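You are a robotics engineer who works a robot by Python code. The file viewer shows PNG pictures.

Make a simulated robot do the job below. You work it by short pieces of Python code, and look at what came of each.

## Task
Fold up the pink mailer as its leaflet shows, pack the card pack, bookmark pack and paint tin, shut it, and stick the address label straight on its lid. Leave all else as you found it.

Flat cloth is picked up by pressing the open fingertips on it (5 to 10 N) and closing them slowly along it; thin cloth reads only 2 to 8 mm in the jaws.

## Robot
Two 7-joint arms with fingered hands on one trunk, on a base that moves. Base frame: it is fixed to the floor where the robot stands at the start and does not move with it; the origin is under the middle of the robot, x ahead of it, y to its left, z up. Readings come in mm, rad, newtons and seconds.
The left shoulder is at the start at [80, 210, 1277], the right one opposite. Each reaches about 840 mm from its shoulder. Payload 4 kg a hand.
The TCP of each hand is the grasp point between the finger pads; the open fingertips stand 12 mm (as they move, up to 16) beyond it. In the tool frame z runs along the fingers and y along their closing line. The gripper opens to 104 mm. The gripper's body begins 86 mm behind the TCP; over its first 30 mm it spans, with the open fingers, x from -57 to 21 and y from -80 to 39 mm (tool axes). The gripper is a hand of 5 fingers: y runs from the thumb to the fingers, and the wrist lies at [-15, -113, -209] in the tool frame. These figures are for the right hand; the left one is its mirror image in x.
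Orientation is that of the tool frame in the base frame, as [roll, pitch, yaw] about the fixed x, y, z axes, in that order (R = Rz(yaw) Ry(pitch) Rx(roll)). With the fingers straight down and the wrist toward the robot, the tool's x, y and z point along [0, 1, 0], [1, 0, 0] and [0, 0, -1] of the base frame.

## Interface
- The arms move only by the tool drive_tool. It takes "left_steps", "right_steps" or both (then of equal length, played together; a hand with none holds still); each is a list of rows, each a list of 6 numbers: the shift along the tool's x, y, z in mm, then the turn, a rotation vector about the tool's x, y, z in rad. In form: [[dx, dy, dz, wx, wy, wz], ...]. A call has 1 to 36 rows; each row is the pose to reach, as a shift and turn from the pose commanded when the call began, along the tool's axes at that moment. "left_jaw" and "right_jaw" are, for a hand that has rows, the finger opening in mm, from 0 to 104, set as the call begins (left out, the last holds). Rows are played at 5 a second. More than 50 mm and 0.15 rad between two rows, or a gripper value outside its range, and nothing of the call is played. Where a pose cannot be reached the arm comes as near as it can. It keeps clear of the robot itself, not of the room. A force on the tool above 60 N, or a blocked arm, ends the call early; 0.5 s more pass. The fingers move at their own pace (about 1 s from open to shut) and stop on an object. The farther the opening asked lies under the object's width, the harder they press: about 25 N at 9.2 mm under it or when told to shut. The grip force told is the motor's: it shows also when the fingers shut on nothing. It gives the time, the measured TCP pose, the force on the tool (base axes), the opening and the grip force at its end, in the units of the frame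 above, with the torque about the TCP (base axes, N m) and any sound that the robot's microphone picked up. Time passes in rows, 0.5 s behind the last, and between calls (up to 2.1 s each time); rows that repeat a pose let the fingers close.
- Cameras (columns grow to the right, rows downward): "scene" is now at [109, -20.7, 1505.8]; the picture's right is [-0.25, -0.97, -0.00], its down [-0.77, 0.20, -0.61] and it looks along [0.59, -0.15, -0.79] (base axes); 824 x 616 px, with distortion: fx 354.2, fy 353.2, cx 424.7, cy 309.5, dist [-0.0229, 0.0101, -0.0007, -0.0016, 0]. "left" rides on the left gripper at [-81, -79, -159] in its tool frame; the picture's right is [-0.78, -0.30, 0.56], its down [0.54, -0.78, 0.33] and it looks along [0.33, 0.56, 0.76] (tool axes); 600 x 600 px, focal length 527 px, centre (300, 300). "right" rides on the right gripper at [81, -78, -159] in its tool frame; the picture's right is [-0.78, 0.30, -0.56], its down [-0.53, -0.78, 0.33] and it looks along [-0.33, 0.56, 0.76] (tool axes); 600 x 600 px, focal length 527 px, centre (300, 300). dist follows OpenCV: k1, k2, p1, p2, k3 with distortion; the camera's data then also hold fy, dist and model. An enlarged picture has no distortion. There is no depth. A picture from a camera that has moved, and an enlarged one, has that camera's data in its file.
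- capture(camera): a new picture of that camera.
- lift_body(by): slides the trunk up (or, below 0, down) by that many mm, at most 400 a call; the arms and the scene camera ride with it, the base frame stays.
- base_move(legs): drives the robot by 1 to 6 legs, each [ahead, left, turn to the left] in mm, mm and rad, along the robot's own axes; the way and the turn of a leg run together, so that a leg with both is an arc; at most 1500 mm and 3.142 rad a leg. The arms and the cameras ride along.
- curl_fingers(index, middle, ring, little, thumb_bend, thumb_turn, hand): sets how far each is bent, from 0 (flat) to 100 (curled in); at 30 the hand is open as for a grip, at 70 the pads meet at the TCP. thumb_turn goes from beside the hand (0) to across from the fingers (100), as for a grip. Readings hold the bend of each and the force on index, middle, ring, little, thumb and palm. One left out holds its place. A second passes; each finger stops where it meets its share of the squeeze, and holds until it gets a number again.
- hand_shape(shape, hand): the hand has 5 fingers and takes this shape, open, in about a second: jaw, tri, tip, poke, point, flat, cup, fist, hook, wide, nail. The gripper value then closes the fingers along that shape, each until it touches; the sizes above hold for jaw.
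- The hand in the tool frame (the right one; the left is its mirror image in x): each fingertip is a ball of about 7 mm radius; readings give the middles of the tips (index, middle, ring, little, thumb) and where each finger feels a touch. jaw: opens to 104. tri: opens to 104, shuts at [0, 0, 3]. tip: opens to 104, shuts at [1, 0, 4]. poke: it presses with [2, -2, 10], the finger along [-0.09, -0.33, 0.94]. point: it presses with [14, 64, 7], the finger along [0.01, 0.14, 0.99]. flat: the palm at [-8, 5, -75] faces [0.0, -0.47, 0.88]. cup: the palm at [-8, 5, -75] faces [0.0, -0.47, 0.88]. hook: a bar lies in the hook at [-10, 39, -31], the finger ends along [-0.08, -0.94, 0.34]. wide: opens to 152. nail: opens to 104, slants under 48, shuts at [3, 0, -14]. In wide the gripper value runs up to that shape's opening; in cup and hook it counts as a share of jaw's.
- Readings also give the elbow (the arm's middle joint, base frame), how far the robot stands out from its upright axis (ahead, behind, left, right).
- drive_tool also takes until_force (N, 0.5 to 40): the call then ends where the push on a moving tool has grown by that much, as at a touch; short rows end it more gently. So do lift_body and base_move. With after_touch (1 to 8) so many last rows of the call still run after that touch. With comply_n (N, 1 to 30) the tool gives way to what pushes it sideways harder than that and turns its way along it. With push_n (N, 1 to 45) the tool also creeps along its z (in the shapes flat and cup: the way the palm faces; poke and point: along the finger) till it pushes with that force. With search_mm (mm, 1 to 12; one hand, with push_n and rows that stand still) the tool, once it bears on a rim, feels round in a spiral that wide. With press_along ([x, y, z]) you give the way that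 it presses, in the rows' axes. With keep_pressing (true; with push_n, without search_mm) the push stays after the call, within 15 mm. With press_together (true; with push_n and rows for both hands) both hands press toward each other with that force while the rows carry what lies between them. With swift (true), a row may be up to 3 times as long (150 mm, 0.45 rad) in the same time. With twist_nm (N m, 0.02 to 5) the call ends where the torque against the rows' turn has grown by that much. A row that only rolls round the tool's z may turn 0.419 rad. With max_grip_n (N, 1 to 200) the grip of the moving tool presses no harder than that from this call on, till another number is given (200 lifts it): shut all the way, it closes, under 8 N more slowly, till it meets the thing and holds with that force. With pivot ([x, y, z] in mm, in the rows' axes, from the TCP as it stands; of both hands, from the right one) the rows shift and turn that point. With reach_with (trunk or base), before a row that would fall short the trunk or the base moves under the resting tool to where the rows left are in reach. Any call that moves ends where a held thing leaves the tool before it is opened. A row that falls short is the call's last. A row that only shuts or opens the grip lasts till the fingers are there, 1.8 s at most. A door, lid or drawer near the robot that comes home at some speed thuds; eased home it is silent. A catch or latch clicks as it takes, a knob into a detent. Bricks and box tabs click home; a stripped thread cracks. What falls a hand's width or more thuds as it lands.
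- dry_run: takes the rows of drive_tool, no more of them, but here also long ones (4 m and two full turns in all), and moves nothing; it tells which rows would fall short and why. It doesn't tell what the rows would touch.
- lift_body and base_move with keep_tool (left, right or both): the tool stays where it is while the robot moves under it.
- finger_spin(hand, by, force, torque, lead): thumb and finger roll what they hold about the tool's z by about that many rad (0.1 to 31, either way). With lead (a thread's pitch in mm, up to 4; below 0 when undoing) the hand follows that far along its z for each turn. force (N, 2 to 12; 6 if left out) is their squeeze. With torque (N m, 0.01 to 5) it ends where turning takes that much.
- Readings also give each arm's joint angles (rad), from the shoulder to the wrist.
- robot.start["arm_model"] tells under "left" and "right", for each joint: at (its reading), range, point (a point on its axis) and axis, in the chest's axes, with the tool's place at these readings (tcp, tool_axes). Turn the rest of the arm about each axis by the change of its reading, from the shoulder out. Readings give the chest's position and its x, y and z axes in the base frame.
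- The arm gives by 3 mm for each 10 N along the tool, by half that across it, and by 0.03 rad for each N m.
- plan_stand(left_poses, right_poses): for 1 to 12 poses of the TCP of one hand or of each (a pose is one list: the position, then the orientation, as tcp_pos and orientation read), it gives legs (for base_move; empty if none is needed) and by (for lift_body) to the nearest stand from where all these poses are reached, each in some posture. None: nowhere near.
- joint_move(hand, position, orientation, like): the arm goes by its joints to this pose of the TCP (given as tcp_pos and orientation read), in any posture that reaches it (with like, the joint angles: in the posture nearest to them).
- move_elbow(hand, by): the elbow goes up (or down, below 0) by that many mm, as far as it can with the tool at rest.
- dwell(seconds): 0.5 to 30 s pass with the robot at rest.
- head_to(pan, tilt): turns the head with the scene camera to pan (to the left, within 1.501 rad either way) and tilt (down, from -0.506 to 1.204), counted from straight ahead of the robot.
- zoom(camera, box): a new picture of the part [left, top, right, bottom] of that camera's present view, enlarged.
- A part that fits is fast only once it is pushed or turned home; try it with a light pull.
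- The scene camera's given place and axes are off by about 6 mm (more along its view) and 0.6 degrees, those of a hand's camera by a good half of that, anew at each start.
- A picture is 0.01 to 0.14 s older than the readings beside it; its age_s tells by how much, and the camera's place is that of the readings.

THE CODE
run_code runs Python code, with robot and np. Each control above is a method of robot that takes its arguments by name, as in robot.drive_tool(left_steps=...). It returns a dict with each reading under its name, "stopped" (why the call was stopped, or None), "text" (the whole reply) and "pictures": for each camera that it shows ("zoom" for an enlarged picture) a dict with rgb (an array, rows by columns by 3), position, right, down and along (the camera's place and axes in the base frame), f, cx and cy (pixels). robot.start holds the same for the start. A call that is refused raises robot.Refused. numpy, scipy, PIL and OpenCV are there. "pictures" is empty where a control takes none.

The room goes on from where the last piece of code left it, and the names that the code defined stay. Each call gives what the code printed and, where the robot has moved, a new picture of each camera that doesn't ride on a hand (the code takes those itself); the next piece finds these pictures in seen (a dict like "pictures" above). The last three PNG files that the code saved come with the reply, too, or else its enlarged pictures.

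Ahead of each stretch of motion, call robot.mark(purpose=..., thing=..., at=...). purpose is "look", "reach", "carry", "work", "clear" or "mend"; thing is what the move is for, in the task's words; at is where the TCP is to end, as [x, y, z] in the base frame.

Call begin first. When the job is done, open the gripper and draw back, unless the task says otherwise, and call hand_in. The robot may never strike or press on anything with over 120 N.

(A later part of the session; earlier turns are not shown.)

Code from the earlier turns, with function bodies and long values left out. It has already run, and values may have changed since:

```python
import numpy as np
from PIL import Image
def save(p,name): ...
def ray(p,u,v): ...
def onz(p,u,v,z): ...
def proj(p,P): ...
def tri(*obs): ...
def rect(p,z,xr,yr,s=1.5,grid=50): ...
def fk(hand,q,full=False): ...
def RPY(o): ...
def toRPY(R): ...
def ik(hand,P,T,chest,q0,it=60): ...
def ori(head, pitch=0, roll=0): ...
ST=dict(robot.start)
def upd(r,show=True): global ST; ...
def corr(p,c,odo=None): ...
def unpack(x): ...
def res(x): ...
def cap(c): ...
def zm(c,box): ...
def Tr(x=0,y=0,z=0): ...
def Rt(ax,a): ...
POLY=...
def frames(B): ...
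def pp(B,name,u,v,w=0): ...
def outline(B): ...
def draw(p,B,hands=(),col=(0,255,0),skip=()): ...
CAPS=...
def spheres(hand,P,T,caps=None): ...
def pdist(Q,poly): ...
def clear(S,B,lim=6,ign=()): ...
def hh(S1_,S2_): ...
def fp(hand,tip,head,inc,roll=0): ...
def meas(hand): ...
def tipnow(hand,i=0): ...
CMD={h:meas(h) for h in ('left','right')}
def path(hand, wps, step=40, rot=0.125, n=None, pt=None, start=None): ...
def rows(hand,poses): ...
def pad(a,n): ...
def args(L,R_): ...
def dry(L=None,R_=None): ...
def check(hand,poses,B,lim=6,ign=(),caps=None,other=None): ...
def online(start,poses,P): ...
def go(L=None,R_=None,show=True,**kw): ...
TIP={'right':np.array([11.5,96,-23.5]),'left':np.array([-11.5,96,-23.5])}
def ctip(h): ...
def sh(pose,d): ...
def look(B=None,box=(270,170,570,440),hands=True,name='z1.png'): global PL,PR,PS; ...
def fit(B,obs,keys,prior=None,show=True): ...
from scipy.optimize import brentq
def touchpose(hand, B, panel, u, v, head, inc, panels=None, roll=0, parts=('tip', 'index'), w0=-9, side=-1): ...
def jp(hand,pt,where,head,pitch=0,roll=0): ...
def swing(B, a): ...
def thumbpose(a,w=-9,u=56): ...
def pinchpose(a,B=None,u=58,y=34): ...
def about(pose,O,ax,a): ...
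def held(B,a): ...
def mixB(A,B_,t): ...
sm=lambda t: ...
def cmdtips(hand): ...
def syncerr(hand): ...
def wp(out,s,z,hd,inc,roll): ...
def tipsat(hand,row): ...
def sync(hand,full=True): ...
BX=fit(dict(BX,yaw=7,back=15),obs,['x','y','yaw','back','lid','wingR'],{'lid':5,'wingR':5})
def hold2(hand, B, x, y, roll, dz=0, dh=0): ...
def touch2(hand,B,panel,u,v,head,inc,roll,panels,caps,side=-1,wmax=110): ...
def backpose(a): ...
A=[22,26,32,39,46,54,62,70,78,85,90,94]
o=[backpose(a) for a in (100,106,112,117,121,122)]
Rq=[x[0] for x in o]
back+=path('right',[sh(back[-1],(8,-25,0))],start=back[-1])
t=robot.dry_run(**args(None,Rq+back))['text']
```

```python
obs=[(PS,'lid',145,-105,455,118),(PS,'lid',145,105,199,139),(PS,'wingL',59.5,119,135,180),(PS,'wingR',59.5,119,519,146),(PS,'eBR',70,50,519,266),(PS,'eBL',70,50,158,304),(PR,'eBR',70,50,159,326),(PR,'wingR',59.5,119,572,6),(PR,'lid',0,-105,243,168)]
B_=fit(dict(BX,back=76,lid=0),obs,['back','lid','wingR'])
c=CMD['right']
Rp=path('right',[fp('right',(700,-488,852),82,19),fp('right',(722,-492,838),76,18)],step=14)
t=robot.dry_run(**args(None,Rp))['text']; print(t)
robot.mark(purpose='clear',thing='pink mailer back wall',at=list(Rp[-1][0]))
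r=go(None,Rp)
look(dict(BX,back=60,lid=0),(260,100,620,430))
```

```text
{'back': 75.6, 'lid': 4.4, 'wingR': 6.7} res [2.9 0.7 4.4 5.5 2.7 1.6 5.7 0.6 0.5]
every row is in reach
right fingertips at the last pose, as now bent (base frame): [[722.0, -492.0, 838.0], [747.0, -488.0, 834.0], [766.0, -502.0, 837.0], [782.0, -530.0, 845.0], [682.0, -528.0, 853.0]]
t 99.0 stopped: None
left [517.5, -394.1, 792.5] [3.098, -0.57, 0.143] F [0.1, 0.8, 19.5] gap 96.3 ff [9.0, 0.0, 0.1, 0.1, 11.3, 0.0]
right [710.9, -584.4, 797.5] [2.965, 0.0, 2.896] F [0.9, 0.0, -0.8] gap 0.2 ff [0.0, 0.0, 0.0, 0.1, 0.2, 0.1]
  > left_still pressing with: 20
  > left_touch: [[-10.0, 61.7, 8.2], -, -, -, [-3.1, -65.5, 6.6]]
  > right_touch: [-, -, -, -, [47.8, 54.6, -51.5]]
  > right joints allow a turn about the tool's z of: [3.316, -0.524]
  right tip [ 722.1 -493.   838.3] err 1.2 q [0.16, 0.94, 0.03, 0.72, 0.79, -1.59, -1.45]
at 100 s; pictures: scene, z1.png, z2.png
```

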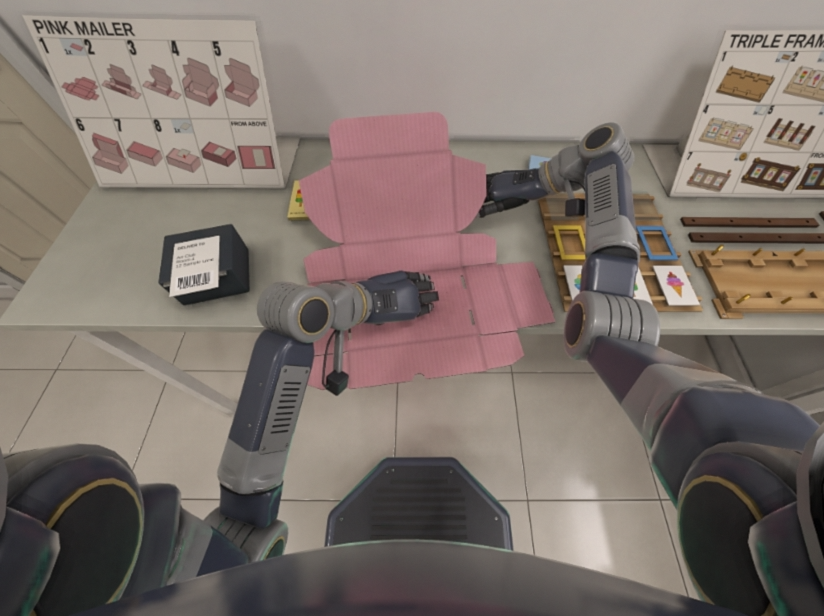

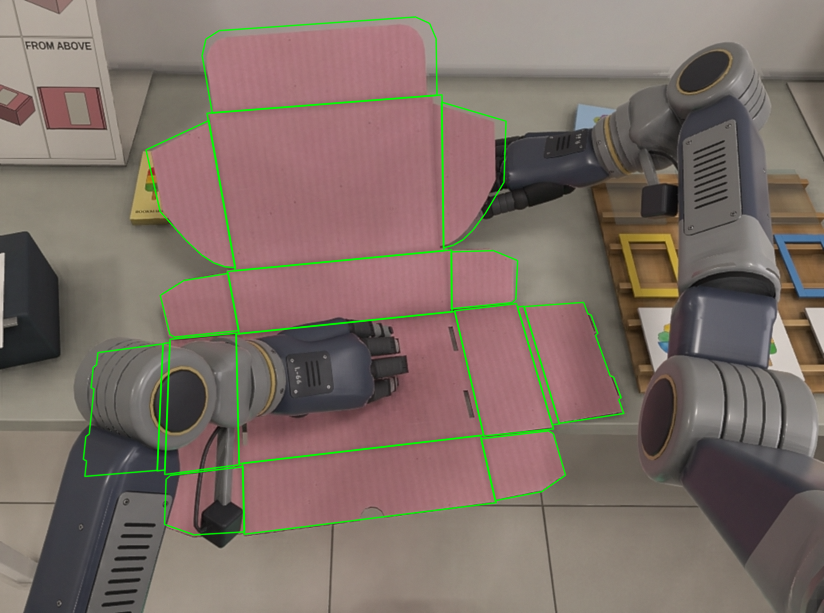

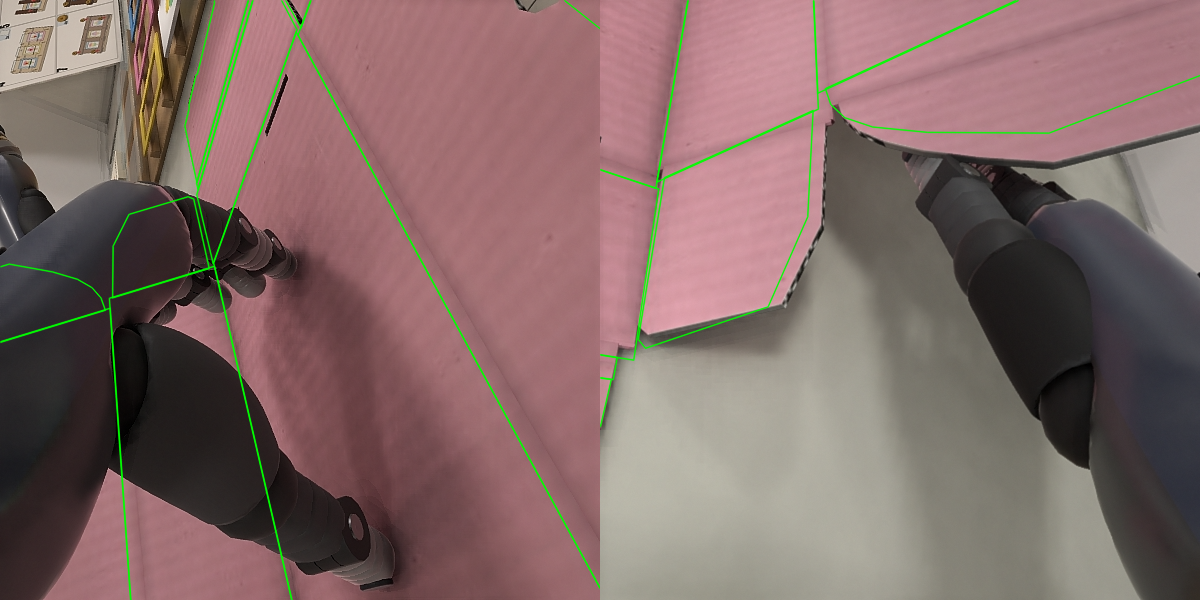

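```python
Rq=[backpose(a)[0] for a in (58,66,74,82,90,98,106,112,117,121)]
Rq=path('right',Rq,step=25)
robot.mark(purpose='work',thing='pink mailer back wall',at=list(Rq[-1][0]))
r=go(None,Rq)
for i in range(3):
    r=upd(robot.dwell(seconds=2),False); print(r['clock'],r['right_finger forces'],r['right_mean force'],r['right_touch'] if 'right_touch' in r else '',r['left_finger forces'])
look(dict(BX,back=118,lid=0),(260,130,620,460))
```

```text
t 102.2 stopped: None
left [517.3, -394.3, 792.4] [3.091, -0.569, 0.144] F [-0.6, -0.4, 20.5] gap 99.4 ff [10.0, 0.0, 0.0, 0.0, 10.0, 0.0]
right [621.6, -556.0, 818.2] [3.003, 0.0, -2.95] F [2.0, 0.6, 0.1] gap 0.2 ff [0.0, 0.0, 0.0, 0.0, 1.8, 0.0]
  > left_still pressing with: 20
  > left_touch: [[-9.8, 60.9, 8.2], -, -, -, [-2.7, -64.8, 6.5]]
  > right_touch: [-, -, -, -, [44.7, 59.9, -38.6]]
  > right joints allow a turn about the tool's z of: [4.712, -1.571]
  right tip [ 592.7 -467.   855.5] err 1.6 q [0.12, 0.84, -0.04, 0.99, 0.85, -1.95, -1.58]
104.2 [0.0, 0.0, 0.0, 0.0, 1.7, 0.1] [1.61, 0.51, 0.56] [None, None, None, None, [47.5, 58.1, -39.9]] [9.4, 0.0, 0.0, 0.1, 10.4, 0.0]
106.3 [0.0, 0.1, 0.0, 0.1, 1.5, 0.0] [0.83, -0.18, 1.2] [None, None, None, None, [47.5, 57.9, -40.1]] [10.0, 0.0, 0.1, 0.1, 9.7, 0.1]
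108.3 [0.1, 0.0, 0.0, 0.0, 2.2, 0.0] [1.25, -1.08, 0.8] [None, None, None, None, [47.8, 58.9, -40.3]] [10.1, 0.1, 0.0, 0.0, 10.2, 0.0]
at 109 s; pictures: scene, z1.png, z2.png
```

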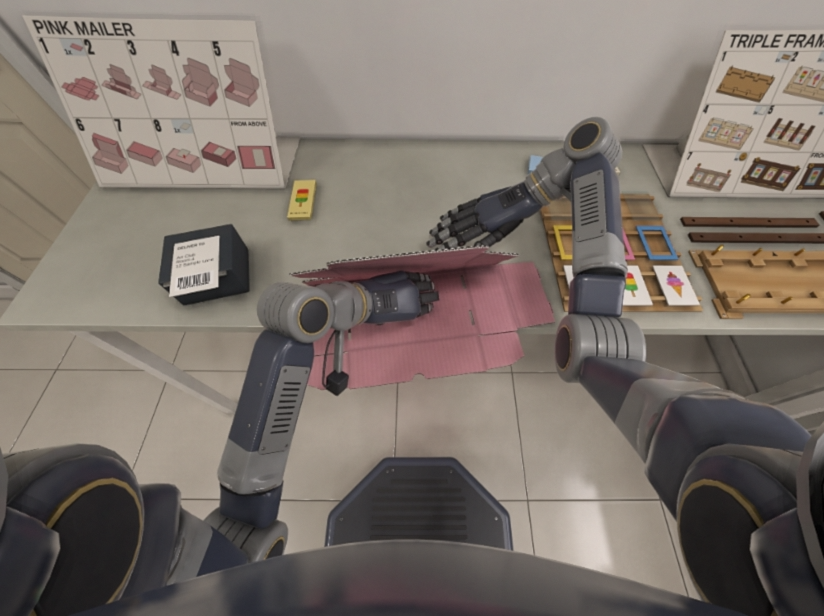

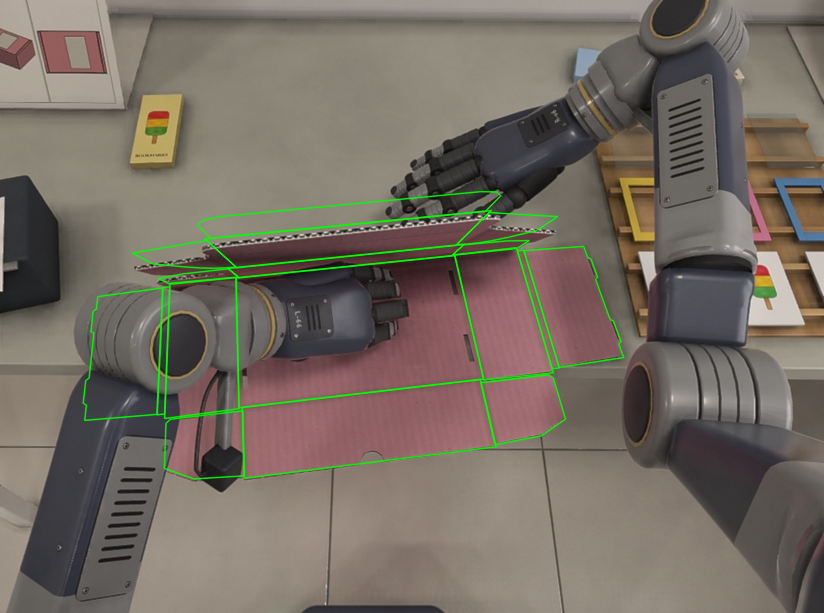

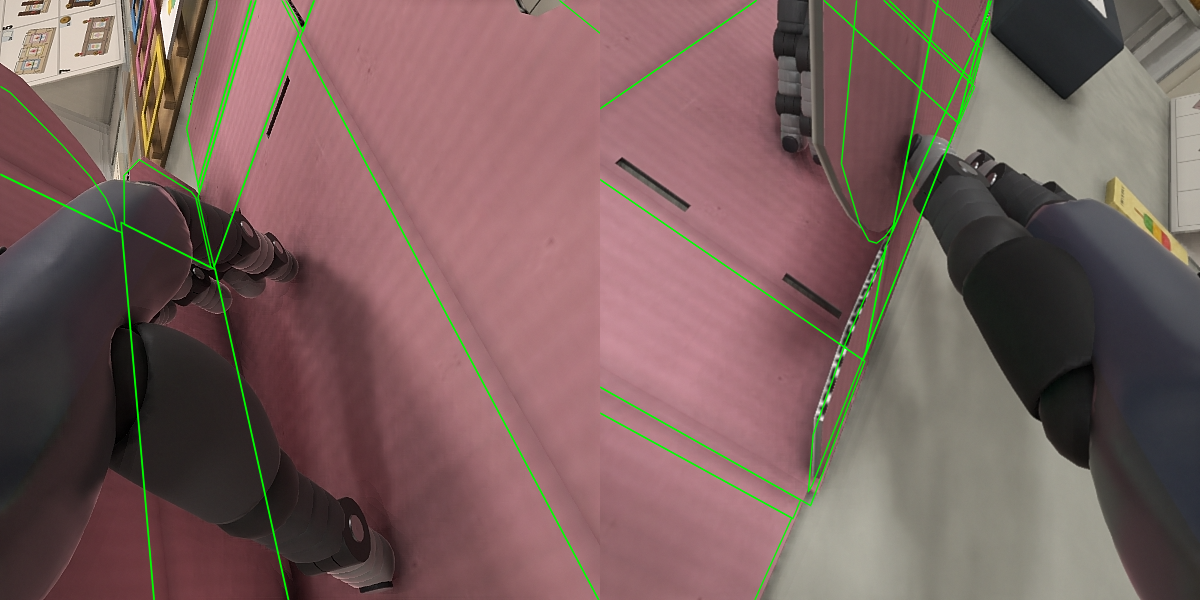

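```python
BX=dict(BX,lid=0,wingR=0)
def backpose2(a):
    B=dict(BX,back=a,lid=np.interp(a,[55,118],[0,4]),wingR=np.interp(a,[55,90],[6,0]))
    return touch2('right',B,'lid',np.interp(a,[55,80,110,150,178],[48,52,62,72,72]),np.interp(a,[55,85,110],[-72,-45,-25]),np.interp(a,[55,70,90,105,150,178],[77,85,97,101,99,92]),np.interp(a,[55,120,170],[19,20,26]),np.interp(a,[110,140,175],[0,-8,0]),['lid','wingR','back','eBR','flap'],CAPS['flat'])
Rb_=path('right',[backpose(a)[0] for a in (112,100,88)]+[backpose2(a)[0] for a in (72,58)],step=22)
A=[66,76,86,96,106,116,125,134,143,151,158,164,169,173]
o=[backpose2(a) for a in A]; Rq=[x[0] for x in o]
for a,x in zip(A,o): print(a,np.round(x[0][0]+x[0][1]@TIP['right']),x[1])
dry(None,Rb_+Rq)
mid=pp(BX,'floor',34,223,6.5)
hf=(mid+[0,0,6],ori(BX['yaw']-60,0,8))
check('left',[hf]*len(A),[dict(BX,back=a) for a in A],10,caps=CAPS['jaw'])
sync('left',False)
c=CMD['left']
Lp=path('left',[sh(c,(0,0,22)),(pp(BX,'floor',5,120,45),ori(BX['yaw']-75,0,20)),(mid+[0,0,35],hf[1]),(mid+[0,0,16],hf[1])],pt=(0,0,0))
check('left',Lp[1:],dict(BX,back=58),8,caps=CAPS['jaw']); dry(Lp)
```

```text
66 [ 722. -453.  862.] ('thumb', 'wingR', [46.0, 63.0])
76 [ 695. -447.  885.] ('thumb', 'wingR', [41.0, 77.0])
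86 [ 660. -443.  903.] ('thumb', 'wingR', [4.0, 76.0])
96 [ 627. -439.  913.] ('thumb', 'lid', [86.0, -103.0])
106 [ 594. -436.  916.] ('thumb', 'lid', [93.0, -96.0])
116 [ 565. -436.  912.] ('thumb', 'lid', [92.0, -70.0])
125 [ 541. -440.  904.] ('thumb', 'lid', [96.0, -70.0])
134 [ 519. -443.  891.] ('thumb', 'lid', [101.0, -69.0])
143 [ 498. -445.  874.] ('thumb', 'lid', [105.0, -69.0])
151 [ 483. -447.  854.] ('tip', 'lid', [72.0, -25.0])
158 [ 475. -448.  839.] ('tip', 'lid', [72.0, -25.0])
164 [ 470. -449.  825.] ('tip', 'lid', [72.0, -25.0])
169 [ 467. -449.  814.] ('tip2', 'lid', [48.0, -17.0])
173 [ 466. -450.  807.] ('tip2', 'lid', [48.0, -18.0])
every row is in reach
right fingertips at the last pose, as now bent (base frame): [[466.0, -450.0, 807.0], [488.0, -439.0, 801.0], [511.0, -446.0, 806.0], [534.0, -467.0, 818.0], [439.0, -492.0, 827.0]]
left 14 rows; near: {('tip', 'eBL'): (-7.5, 3), ('fing', 'eBL'): (-9.6, 1), ('tip', 'outL'): (1.7, 0), ('tip', 'spL'): (4.9, 0), ('tip', 'inL'): (9.6, 0), ('tip', 'table'): (3.7, 0), ('ttip', 'table'): (4.5, 0)} 
sync left [ -1.2   0.7 -13.5] 0.000
left 6 rows; near: {('tip', 'eBL'): (-4.0, 5), ('fing', 'eBL'): (2.1, 5)} 
every row is in reach
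left fingertips at the last pose, as now bent (base frame): [[560.0, -238.0, 800.0], [576.0, -231.0, 803.0], [588.0, -221.0, 809.0], [596.0, -211.0, 829.0], [494.0, -144.0, 804.0]]
at 109 s; pictures: scene
```

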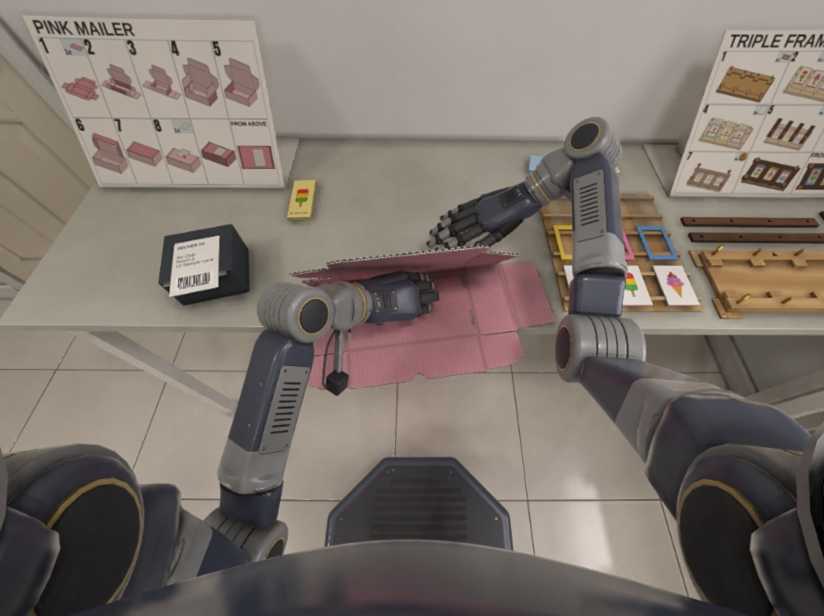

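```python
def jawcaps(g):
    t=g/104; b=4*t*(1-t)*4.0; l=lambda a,c:tuple(np.array(a)*(1-t)+np.array(c)*t)
    out=[]
    for x,dz in ((6,0),(-11,1),(-28,-3.5)):
        tip=np.array(l((x,7,4+dz),(x,59,3+dz)))+[0,0,b]; dip=np.array(l((x,23,-7+dz),(x,62,-16+dz)))+[0,0,b*0.8]; pip=np.array(l((x,36,-26+dz),(x,55,-40+dz)))+[0,0,b*0.4]
        out+=[('tip',tip,tip*0.5+dip*0.5,7),('fing',dip,pip,9),('fing',pip,(x,19,-66.5+dz*0.5),9)]
    out+=[('lit',l((-42,10,-12),(-43,57,-19)),l((-45,30,-38),(-45,46,-52)),8.5),('lit',l((-45,30,-38),(-45,46,-52)),(-46,12,-74),9)]
    tt=np.array(l((0,-8,3),(0,-60,2)))+[0,0,b]; ip=l((3,-21,-14),(3,-54,-19)); mc=l((6,-29,-48),(5,-42,-51))
    return out+[('ttip',tt,ip,8),('thumb',ip,mc,10),('thumb',mc,(12,-27,-85),15)]
mid=pp(BX,'floor',33,226,9)
for hd in (-55,-45,-38):
    hf=(mid,ori(BX['yaw']+hd,0,6))
    check('left',[hf]*len(A),[dict(BX,back=a) for a in A],8,ign=[('tip','table'),('ttip','table'),('tip','inL'),('ttip','inL'),('tip','spL')],caps=jawcaps(48))
hf=(mid,ori(BX['yaw']-45,0,6))
Lp=path('left',[sh(c,(0,0,22)),(pp(BX,'floor',0,120,45),ori(BX['yaw']-70,0,20)),(mid+[-6,0,35],hf[1]),(mid+[0,0,8],hf[1])],pt=(0,0,0))
check('left',Lp[2:],dict(BX,back=58),8,caps=jawcaps(48))
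robot.mark(purpose='reach',thing='pink mailer left flap',at=list(mid))
r=go(None,Rb_,False)
r=go(Lp,None,left_jaw=48)
print(ST['left_fingertips'],[tipnow('left',i) for i in (0,1,2,4)])
look(dict(BX,back=58),(230,100,620,430))
```

```text
left 14 rows; near: {('tip', 'outL'): (5.3, 0), ('fing', 'outL'): (7.9, 0), ('fing', 'spL'): (7.3, 0), ('fing', 'inL'): (7.5, 0), ('fing', 'eBL'): (-6.5, 6), ('tip', 'eBL'): (2.8, 11)} 
left 14 rows; near: {('tip', 'outL'): (7.7, 0), ('fing', 'spL'): (7.3, 0), ('fing', 'inL'): (7.3, 0), ('fing', 'eBL'): (-4.1, 5), ('tip', 'eBL'): (6.0, 10)} 
left 14 rows; near: {('fing', 'spL'): (7.9, 0), ('fing', 'inL'): (7.3, 0), ('fing', 'eBL'): (-1.1, 4)} 
left 7 rows; near: {('tip', 'spL'): (5.7, 6), ('tip', 'inL'): (1.9, 6), ('ttip', 'inL'): (2.5, 6), ('tip', 'table'): (3.9, 6), ('ttip', 'table'): (4.5, 6)} 
t 113.2 stopped: None
left [528.1, -187.0, 803.4] [3.138, -0.1, 0.92] F [0.0, 0.0, 0.1] gap 47.8 ff [0.1, 0.0, 0.1, 0.0, 0.0, 0.0]
right [730.8, -550.0, 801.1] [2.989, 0.001, 2.946] F [0.9, -0.4, 0.1] gap 0.2 ff [0.1, 0.0, 0.1, 0.1, 0.0, 0.1]
  > left joints allow a turn about the tool's z of: [3.142, -2.094]
  left tip [ 549.3 -210.3  799.1] err 3.7 q [0.43, 0.21, -0.08, 1.95, 0.5, -1.68, -0.85]
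[[-6.1, 31.0, 3.8], [11.1, 30.4, 3.6], [27.4, 32.1, -0.2], [41.8, 33.5, -11.9], [0.5, -32.2, 3.1]] [array([ 549.3, -210.3,  799.1]), array([ 559.2, -196.4,  801. ]), array([ 570.1, -184.8,  806.4]), array([ 503. , -166.8,  800.3])]
at 113 s; pictures: scene, z1.png, z2.png
```

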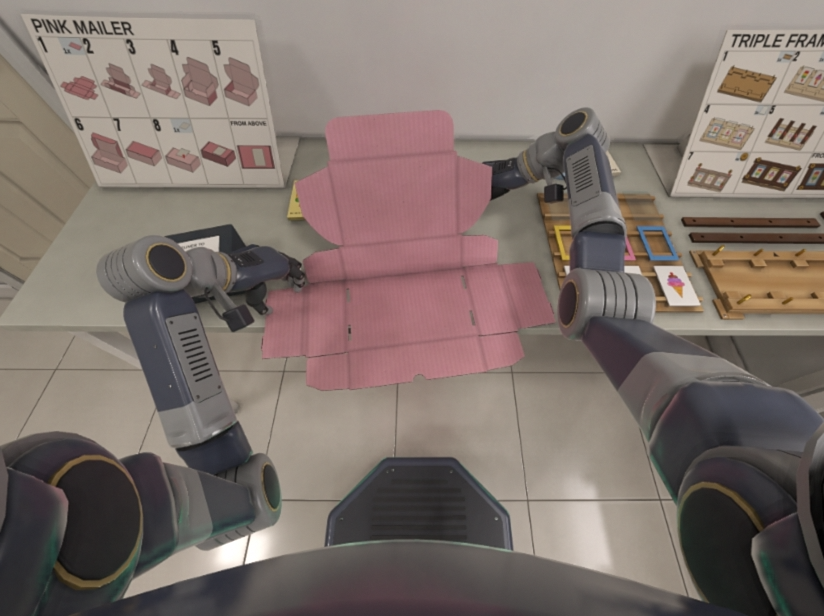

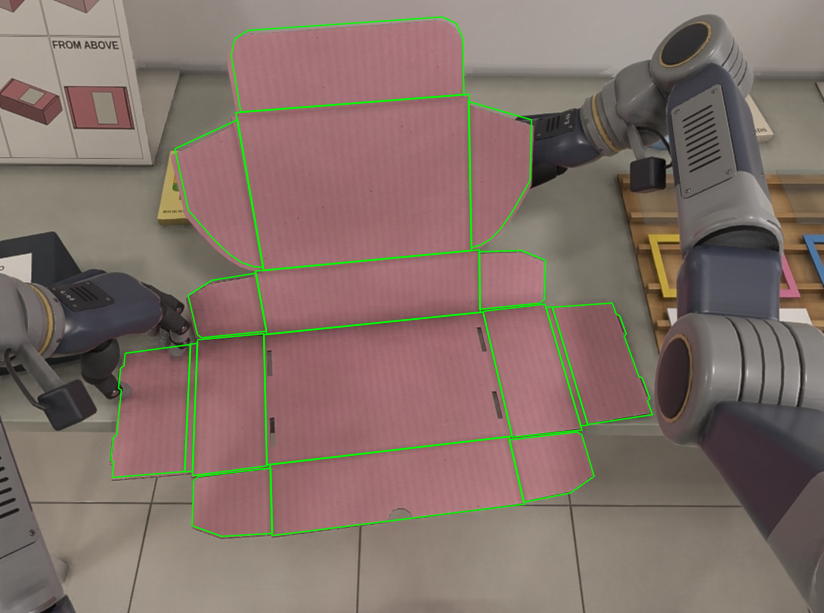

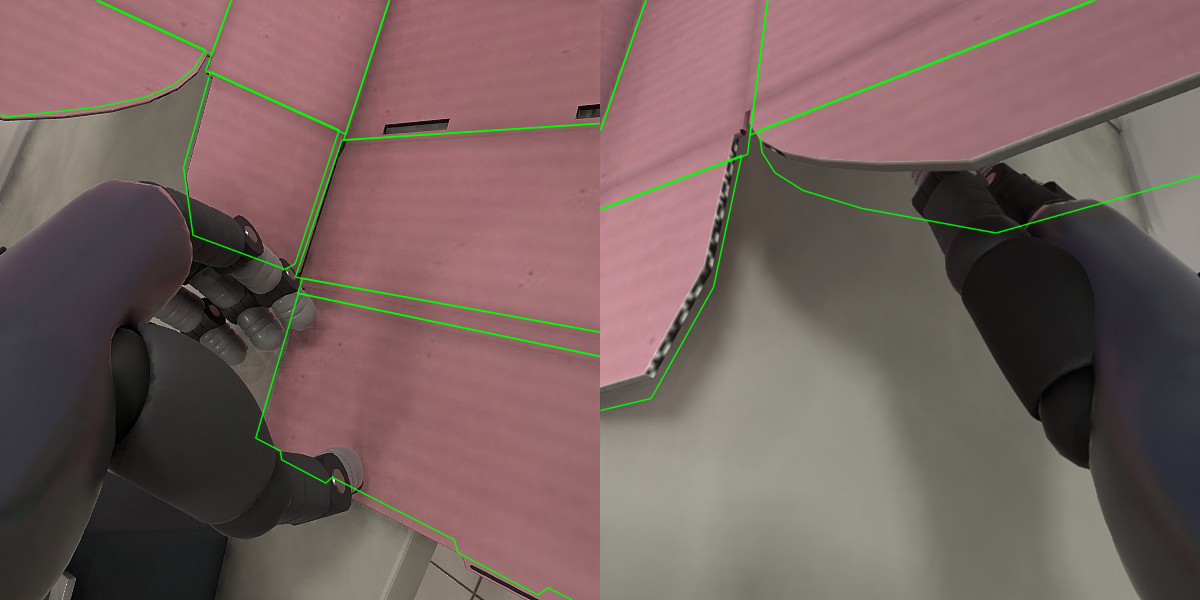

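```python
def press(hand,n,dz=-7,rows_=4):
    c=sh(CMD[hand],(0,0,dz)); a=[c]*rows_
    return go(a if hand=='left' else None,a if hand=='right' else None,push_n=n,press_along=list(map(float,CMD[hand][1].T@[0,0,-1])),keep_pressing=True)
robot.mark(purpose='work',thing='pink mailer back wall',at=list(Rq[-1][0]))
r=press('left',22,-8)
r=go(None,path('right',Rq[:10],step=24))
look(dict(BX,back=151,lid=4),(230,170,620,470))
```

```text
t 114.5 stopped: None
left [531.4, -186.9, 795.0] [3.134, -0.109, 0.924] F [-0.9, 0.8, 26.5] gap 47.8 ff [9.4, 0.0, 0.0, 0.1, 16.6, 0.0]
right [730.1, -550.4, 802.5] [2.987, 0.001, 2.946] F [0.4, 0.8, -0.1] gap 0.2 ff [0.1, 0.0, 0.0, 0.1, 0.1, 0.1]
  > left_mean force: [-1.2, 0.28, 22.73]
  > left_still pressing with: 22
  > left_touch: [[-10.3, 31.6, 11.1], -, -, -, [-3.1, -36.4, 11.8]]
  > right_mean force: [0.03, 0.0, 0.1]
  > left joints allow a turn about the tool's z of: [3.142, -2.094]
  left tip [ 551.7 -210.6  790.6] err 3.9 q [0.43, 0.19, -0.08, 1.93, 0.5, -1.64, -0.87]
t 117.7 stopped: None
left [531.2, -187.5, 795.5] [3.134, -0.11, 0.923] F [-2.8, 2.4, 23.1] gap 47.0 ff [10.6, 0.1, 0.0, 0.0, 13.3, 0.1]
right [513.0, -540.8, 826.2] [3.065, 0.095, -2.994] F [2.5, 0.4, 2.5] gap 0.2 ff [1.2, 0.0, 0.0, 0.0, 1.5, 0.0]
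  > left_still pressing with: 22
  > left_touch: [[-9.8, 32.8, 11.8], -, -, -, [-2.3, -35.2, 12.2]]
  > right_touch: [[12.6, 97.3, -20.9], -, -, -, [47.8, 57.9, -39.5]]
  > right joints allow a turn about the tool's z of: [2.618, -2.443]
  right tip [ 484.8 -449.   857.5] err 3.4 q [0.44, 0.51, -0.48, 1.66, 1.04, -1.91, -1.28]
at 119 s; pictures: scene, z1.png, z2.png
```

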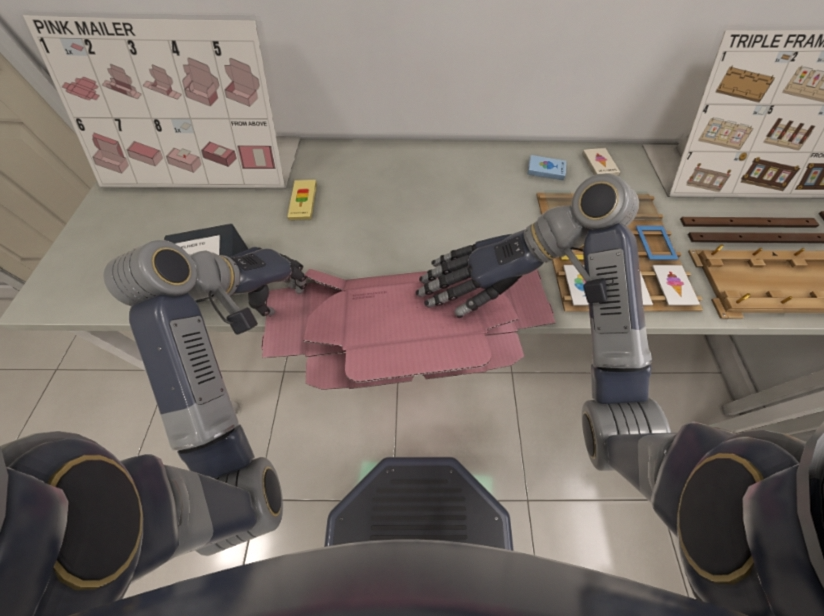

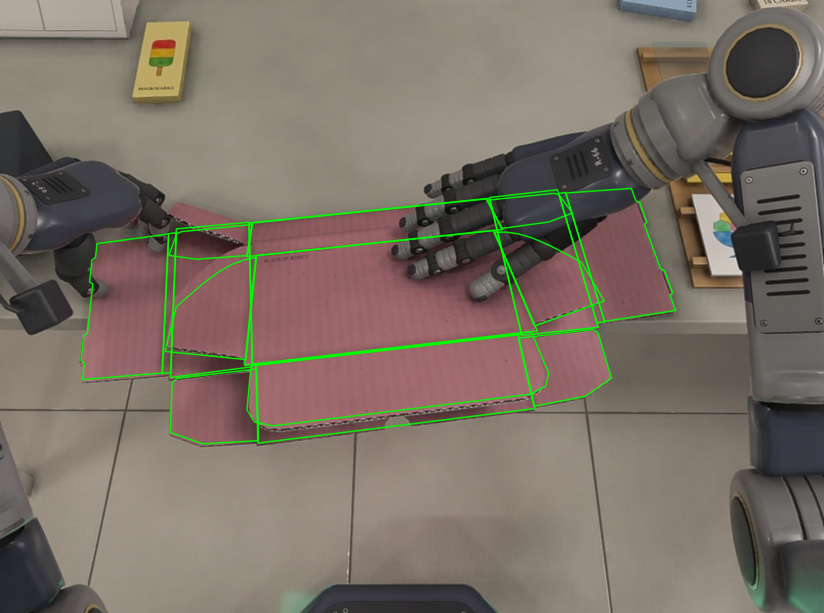

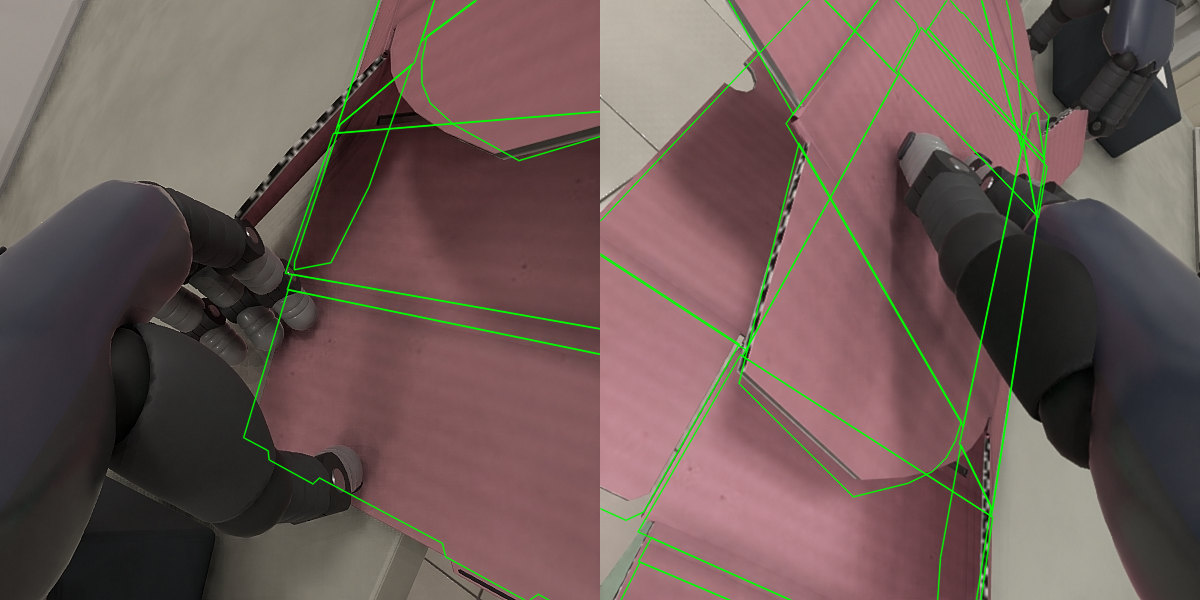

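```python
obs=[(PL,'back',68,113,388,52),(PL,'wingL',59.5,64,504,157),(PR,'lid',145,-105,194,119),(PR,'wingR',59.5,119,143,372),(PR,'wingR',59.5,64,260,479),(PR,'back',68,-113,388,418),
(PS,'wingL',59.5,119,167,347),(PS,'lid',145,105,246,359),(PS,'back',68,113,246,246),(PS,'eBL',70,50,170,215)]
B_=fit(dict(BX,back=148,lid=4,eBL=-25),obs,['back','lid','eBL','wingR'])
save(zm('left',[180,20,440,280]),'z1.png')
```

```text
{'back': 143.1, 'lid': 14.9, 'eBL': -25.5, 'wingR': 4.2} res [ 0.6  2.7  2.   3.3  5.6 11.9  1.9  2.3  1.2  1.8]
at 119 s; pictures: z1.png
```

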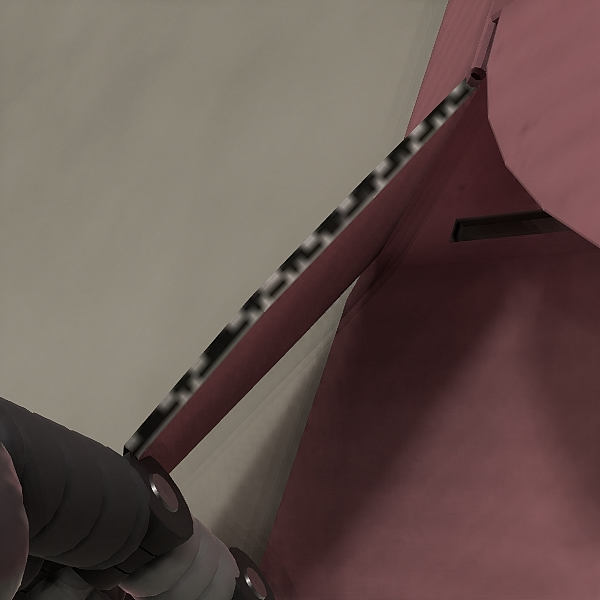

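```python
sync('left',False)
c=CMD['left']; ft=np.array(ST['left_fingertips']); a_=c[0]+c[1]@ft[4]; b_=c[0]+c[1]@ft[1]
Lp=[about(c,a_,b_-a_,-d) for d in (4,9,13)]
print([np.round(Lp[-1][0]+Lp[-1][1]@t) for t in ft],[np.round(c[0]+c[1]@t) for t in ft])
def backpose3(a,s,roll):
    B=dict(BX,back=a,lid=3)
    return touch2('right',B,'lid',s,-25,97,26,roll,['lid','wingR','back','eBR','flap'],CAPS['flat'])
o=[backpose3(*x) for x in ((144,50,2),(146,25,8),(150,8,12),(157,4,10),(164,3,7),(170,3,3),(174,3,0))]
for x in o: print(np.round(x[0][0]+x[0][1]@TIP['right']),x[1])
Rq=path('right',[x[0] for x in o],step=14)
dry(Lp,Rq)
```

```text
sync left [ 0.1  0.5 -7.2] 0.000
[array([ 551., -210.,  783.]), array([ 560., -197.,  782.]), array([ 572., -184.,  784.]), array([ 582., -173.,  794.]), array([ 505., -169.,  782.])] [array([ 551., -210.,  780.]), array([ 560., -197.,  782.]), array([ 571., -185.,  788.]), array([ 580., -176.,  801.]), array([ 505., -169.,  782.])]
[ 512. -444.  857.] ('tip', 'lid', [50.0, -25.0])
[ 530. -441.  841.] ('tip', 'lid', [25.0, -25.0])
[ 542. -440.  828.] ('tip', 'lid', [8.0, -25.0])
[ 540. -440.  819.] ('tip', 'lid', [4.0, -25.0])
[ 538. -440.  812.] ('tip2', 'back', [48.0, -16.0])
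[ 535. -440.  805.] ('tip2', 'back', [48.0, -16.0])
[ 534. -441.  801.] ('tip2', 'back', [48.0, -16.0])
every row is in reach
left fingertips at the last pose, as now bent (base frame): [[551.0, -211.0, 784.0], [561.0, -197.0, 782.0], [572.0, -185.0, 784.0], [583.0, -172.0, 794.0], [504.0, -168.0, 782.0]]
right fingertips at the last pose, as now bent (base frame): [[534.0, -441.0, 801.0], [556.0, -429.0, 796.0], [579.0, -434.0, 800.0], [603.0, -454.0, 812.0], [510.0, -486.0, 822.0]]
at 119 s; pictures: scene
```

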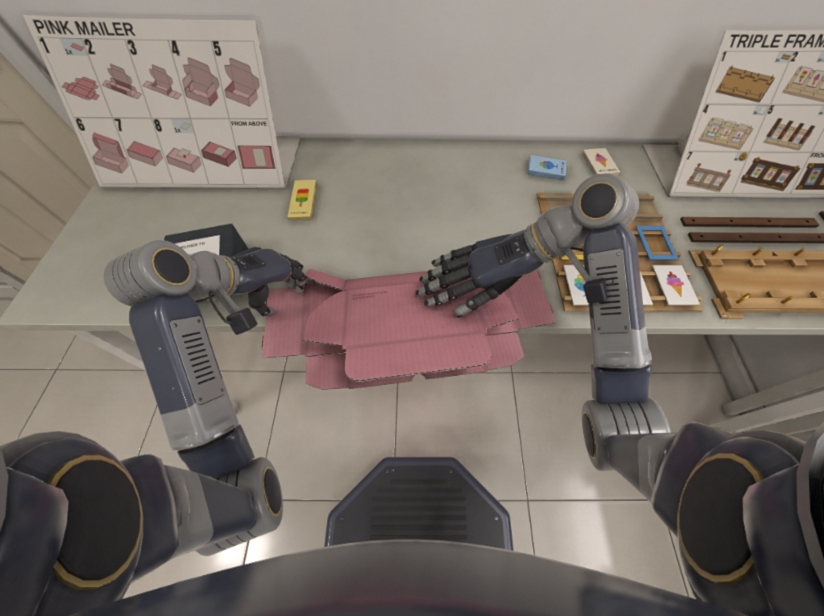

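```python
r=go(Lp,Rq[:3],False)
r=go(None,Rq[3:],until_force=9)
look(dict(BX,back=172,lid=3),(230,170,620,470))
```

```text
t 123.1 stopped: stopped in row 4 (right hand): the force on the tool changed by as much as was asked; the commanded pose now lies on the row's line, as far along as the tool got
left [531.2, -184.6, 795.6] [3.116, 0.101, 0.916] F [-0.5, 0.2, 2.9] gap 50.0 ff [0.1, 0.1, 0.0, 0.0, 2.5, 0.0]
right [559.5, -531.8, 801.2] [3.07, -0.185, -3.011] F [0.3, 1.8, 5.1] gap 95.8 ff [5.4, 0.0, 0.0, 0.1, 0.1, 0.0]
  > left_touch: [-, -, -, -, [3.1, -38.6, 11.4]]
  > right_touch: [[11.5, 94.9, -19.2], -, -, -, -]
  > right joints allow a turn about the tool's z of: [2.443, -1.745]
  > stopped in row 4 (right hand): the force on the tool changed by as much as was asked; the commanded pose now lies on the row's line, as far along as the tool got
  right tip [ 542.7 -438.8  832.6] err 28.5 q [0.33, 0.76, -0.54, 1.18, 1.14, -1.87, -1.22]
at 123 s; pictures: scene, z1.png, z2.png
```

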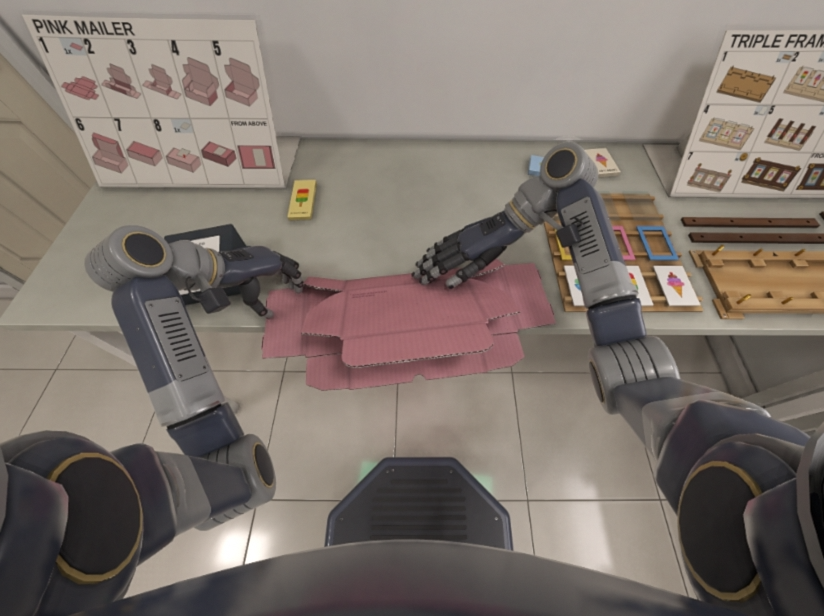

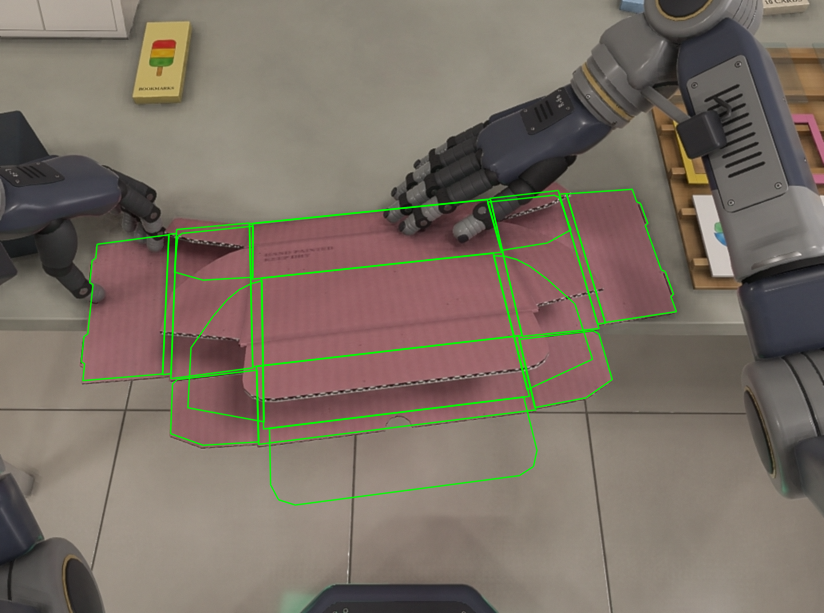

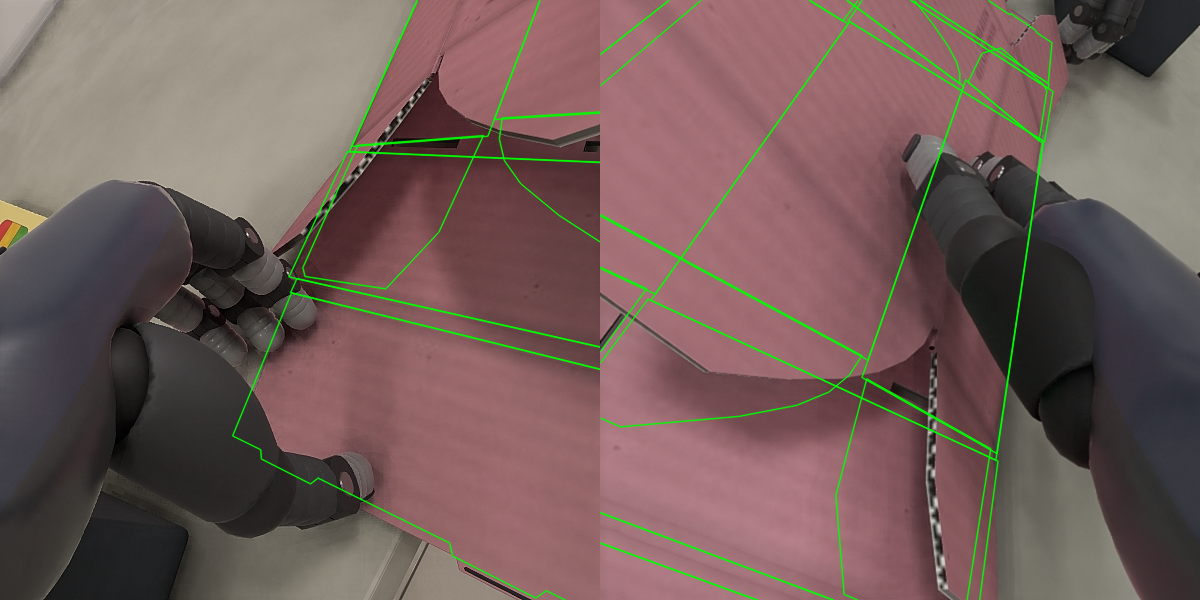

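```python
sync('left',False)
r=press('left',18,-2,3)
Rq=path('right',[backpose3(135,15,8)[0]]+[backpose2(a)[0] for a in (118,100,84,70)]+[fp('right',(735,-470,848),76,19)],step=26)
t=robot.dry_run(**args(None,Rq))['text']; print(t)
robot.mark(purpose='clear',thing='pink mailer back wall',at=list(Rq[-1][0]))
r=go(None,Rq)
look(dict(BX,back=70,lid=3),(230,100,620,430))
```

```text
sync left [2.4 1.4 8.9] 0.000
t 124.2 stopped: None
left [530.2, -183.7, 795.5] [3.123, 0.096, 0.924] F [-4.1, -0.3, 18.8] gap 49.4 ff [0.1, 2.0, 0.0, 0.0, 17.5, 0.1]
right [559.6, -533.0, 800.6] [3.082, -0.191, -3.015] F [0.5, 1.6, 5.9] gap 95.8 ff [5.5, 0.0, 0.0, 0.1, 0.1, 0.1]
  > left_mean force: [-3.42, -0.25, 18.52]
  > left_still pressing with: 18
  > left_touch: [-, [14.7, 29.3, 11.0], -, -, [5.0, -36.5, 11.0]]
  > right_mean force: [-0.06, 1.67, 6.24]
  > right_touch: [[13.2, 96.0, -20.3], -, -, -, -]
  > left joints allow a turn about the tool's z of: [2.793, -1.92]
  left tip [ 551.3 -206.8  791.9] err 3.5 q [0.46, 0.3, -0.03, 1.79, 0.64, -1.76, -0.82]
every row is in reach
right fingertips at the last pose, as now bent (base frame): [[738.0, -471.0, 843.0], [762.0, -466.0, 840.0], [782.0, -480.0, 843.0], [797.0, -508.0, 851.0], [699.0, -505.0, 860.0]]
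t 127.2 stopped: None
left [530.6, -183.3, 795.7] [3.114, 0.094, 0.921] F [-4.1, -0.4, 17.7] gap 47.3 ff [0.0, 4.6, 0.0, 0.0, 13.2, 0.0]
right [726.1, -562.5, 804.0] [2.988, -0.006, 2.896] F [-0.8, 0.5, 0.7] gap 0.0 ff [0.0, 0.1, 0.0, 0.0, 0.0, 0.1]
  > left_still pressing with: 18
  > left_touch: [-, [14.8, 28.8, 12.2], -, -, [6.0, -34.1, 11.4]]
  > right joints allow a turn about the tool's z of: [3.142, -0.349]
  right tip [ 736.7 -471.1  841.9] err 4.8 q [0.24, 1.03, -0.4, 0.63, 1.12, -1.45, -1.37]
at 127 s; pictures: scene, z1.png, z2.png
```

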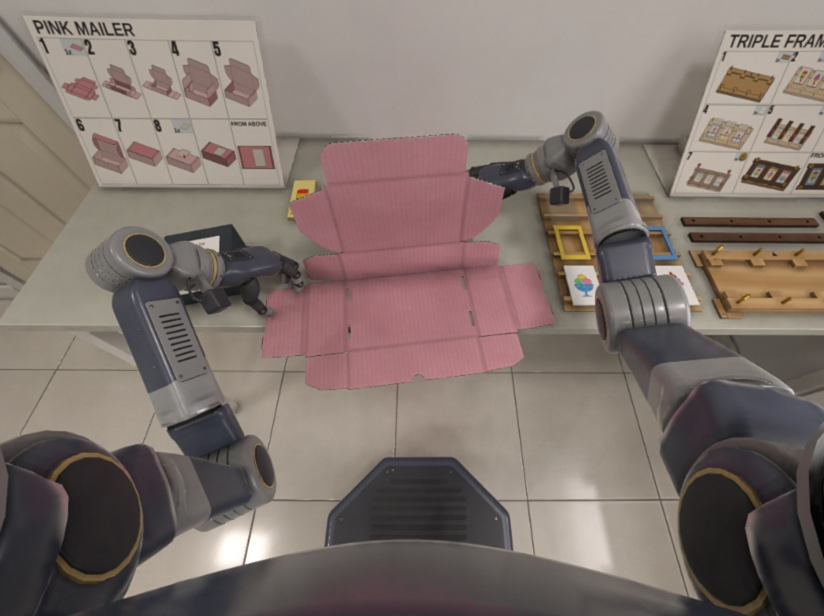

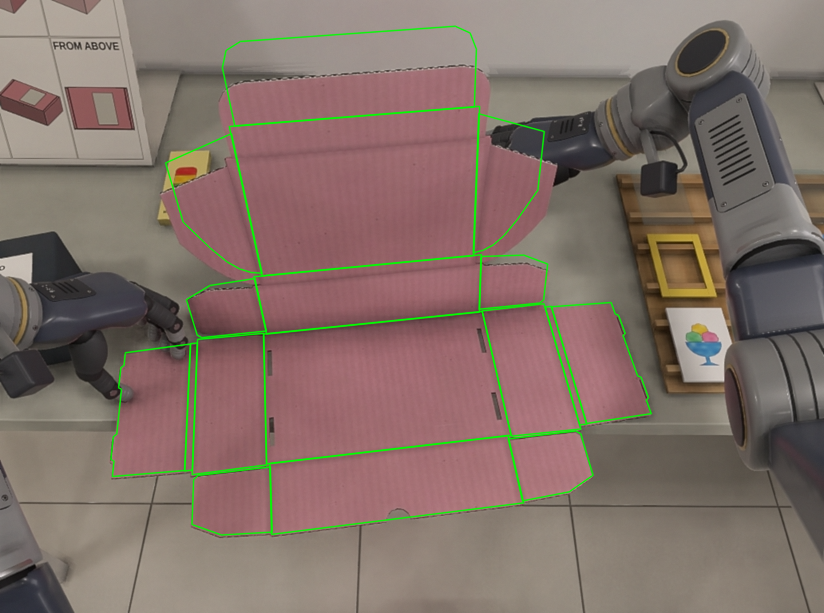

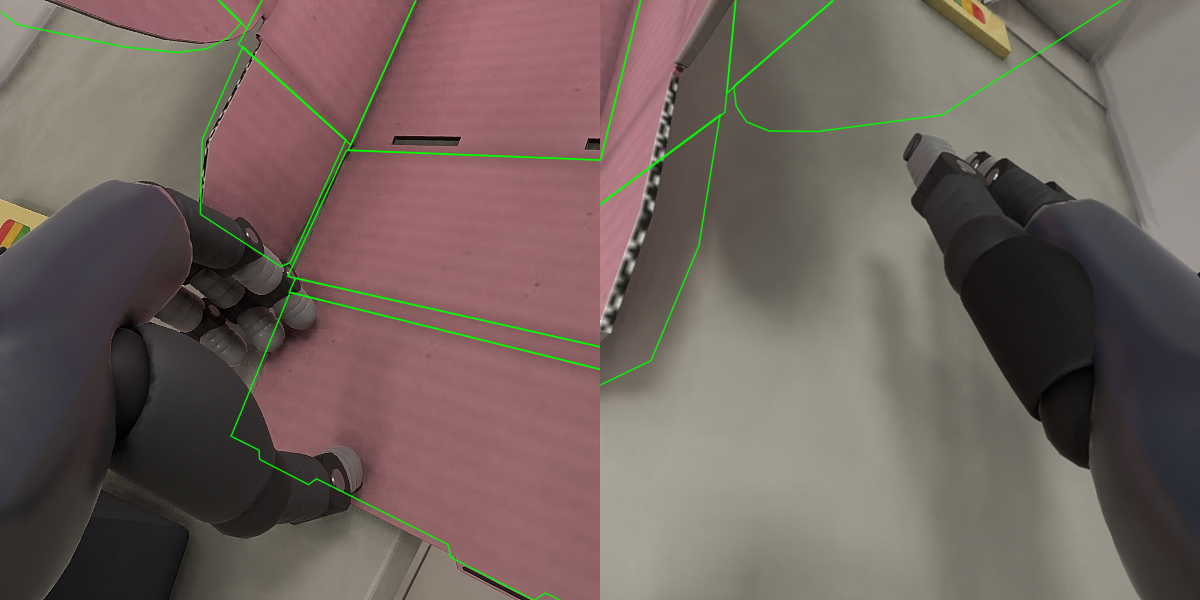

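```python
obs=[(PS,'floor',39,109.3,269,363),(PS,'floor',-39,109.3,271.5,425),(PS,'floor',39,-109.3,481,340),(PS,'floor',-39,-109.3,497,405),(PS,'inR',65.5,-68.5,651,414),(PS,'inL',65.5,68.5,112,477),
(PL,'floor',39,109.3,426,140),(PL,'back',68,113,258,35),(PR,'back',68,-113,78,66),(PS,'lid',145,-105,489,137),(PS,'lid',145,105,225,159),(PS,'wingL',59.5,119,161,193),(PS,'wingR',59.5,119,557,165),(PS,'eBR',70,50,547,268),(PL,'eBL',70,50,201,213)]
BX=fit(dict(BX,back=82,lid=4),obs,['x','y','yaw','back','lid','eBL','eBR'],{'eBL':5,'eBR':3})
Image.fromarray(draw(PS,BX)).save('z1.png')
```

```text
{'x': 525.7, 'y': -415.5, 'yaw': 7.7, 'back': 81.6, 'lid': 6.3, 'eBL': -7.2, 'eBR': -3.1} res [1.2 5.3 0.5 0.8 0.6 0.8 2.  0.5 3.2 2.  0.5 2.6 5.8 1.5 0.4]
at 127 s; pictures: z1.png
```

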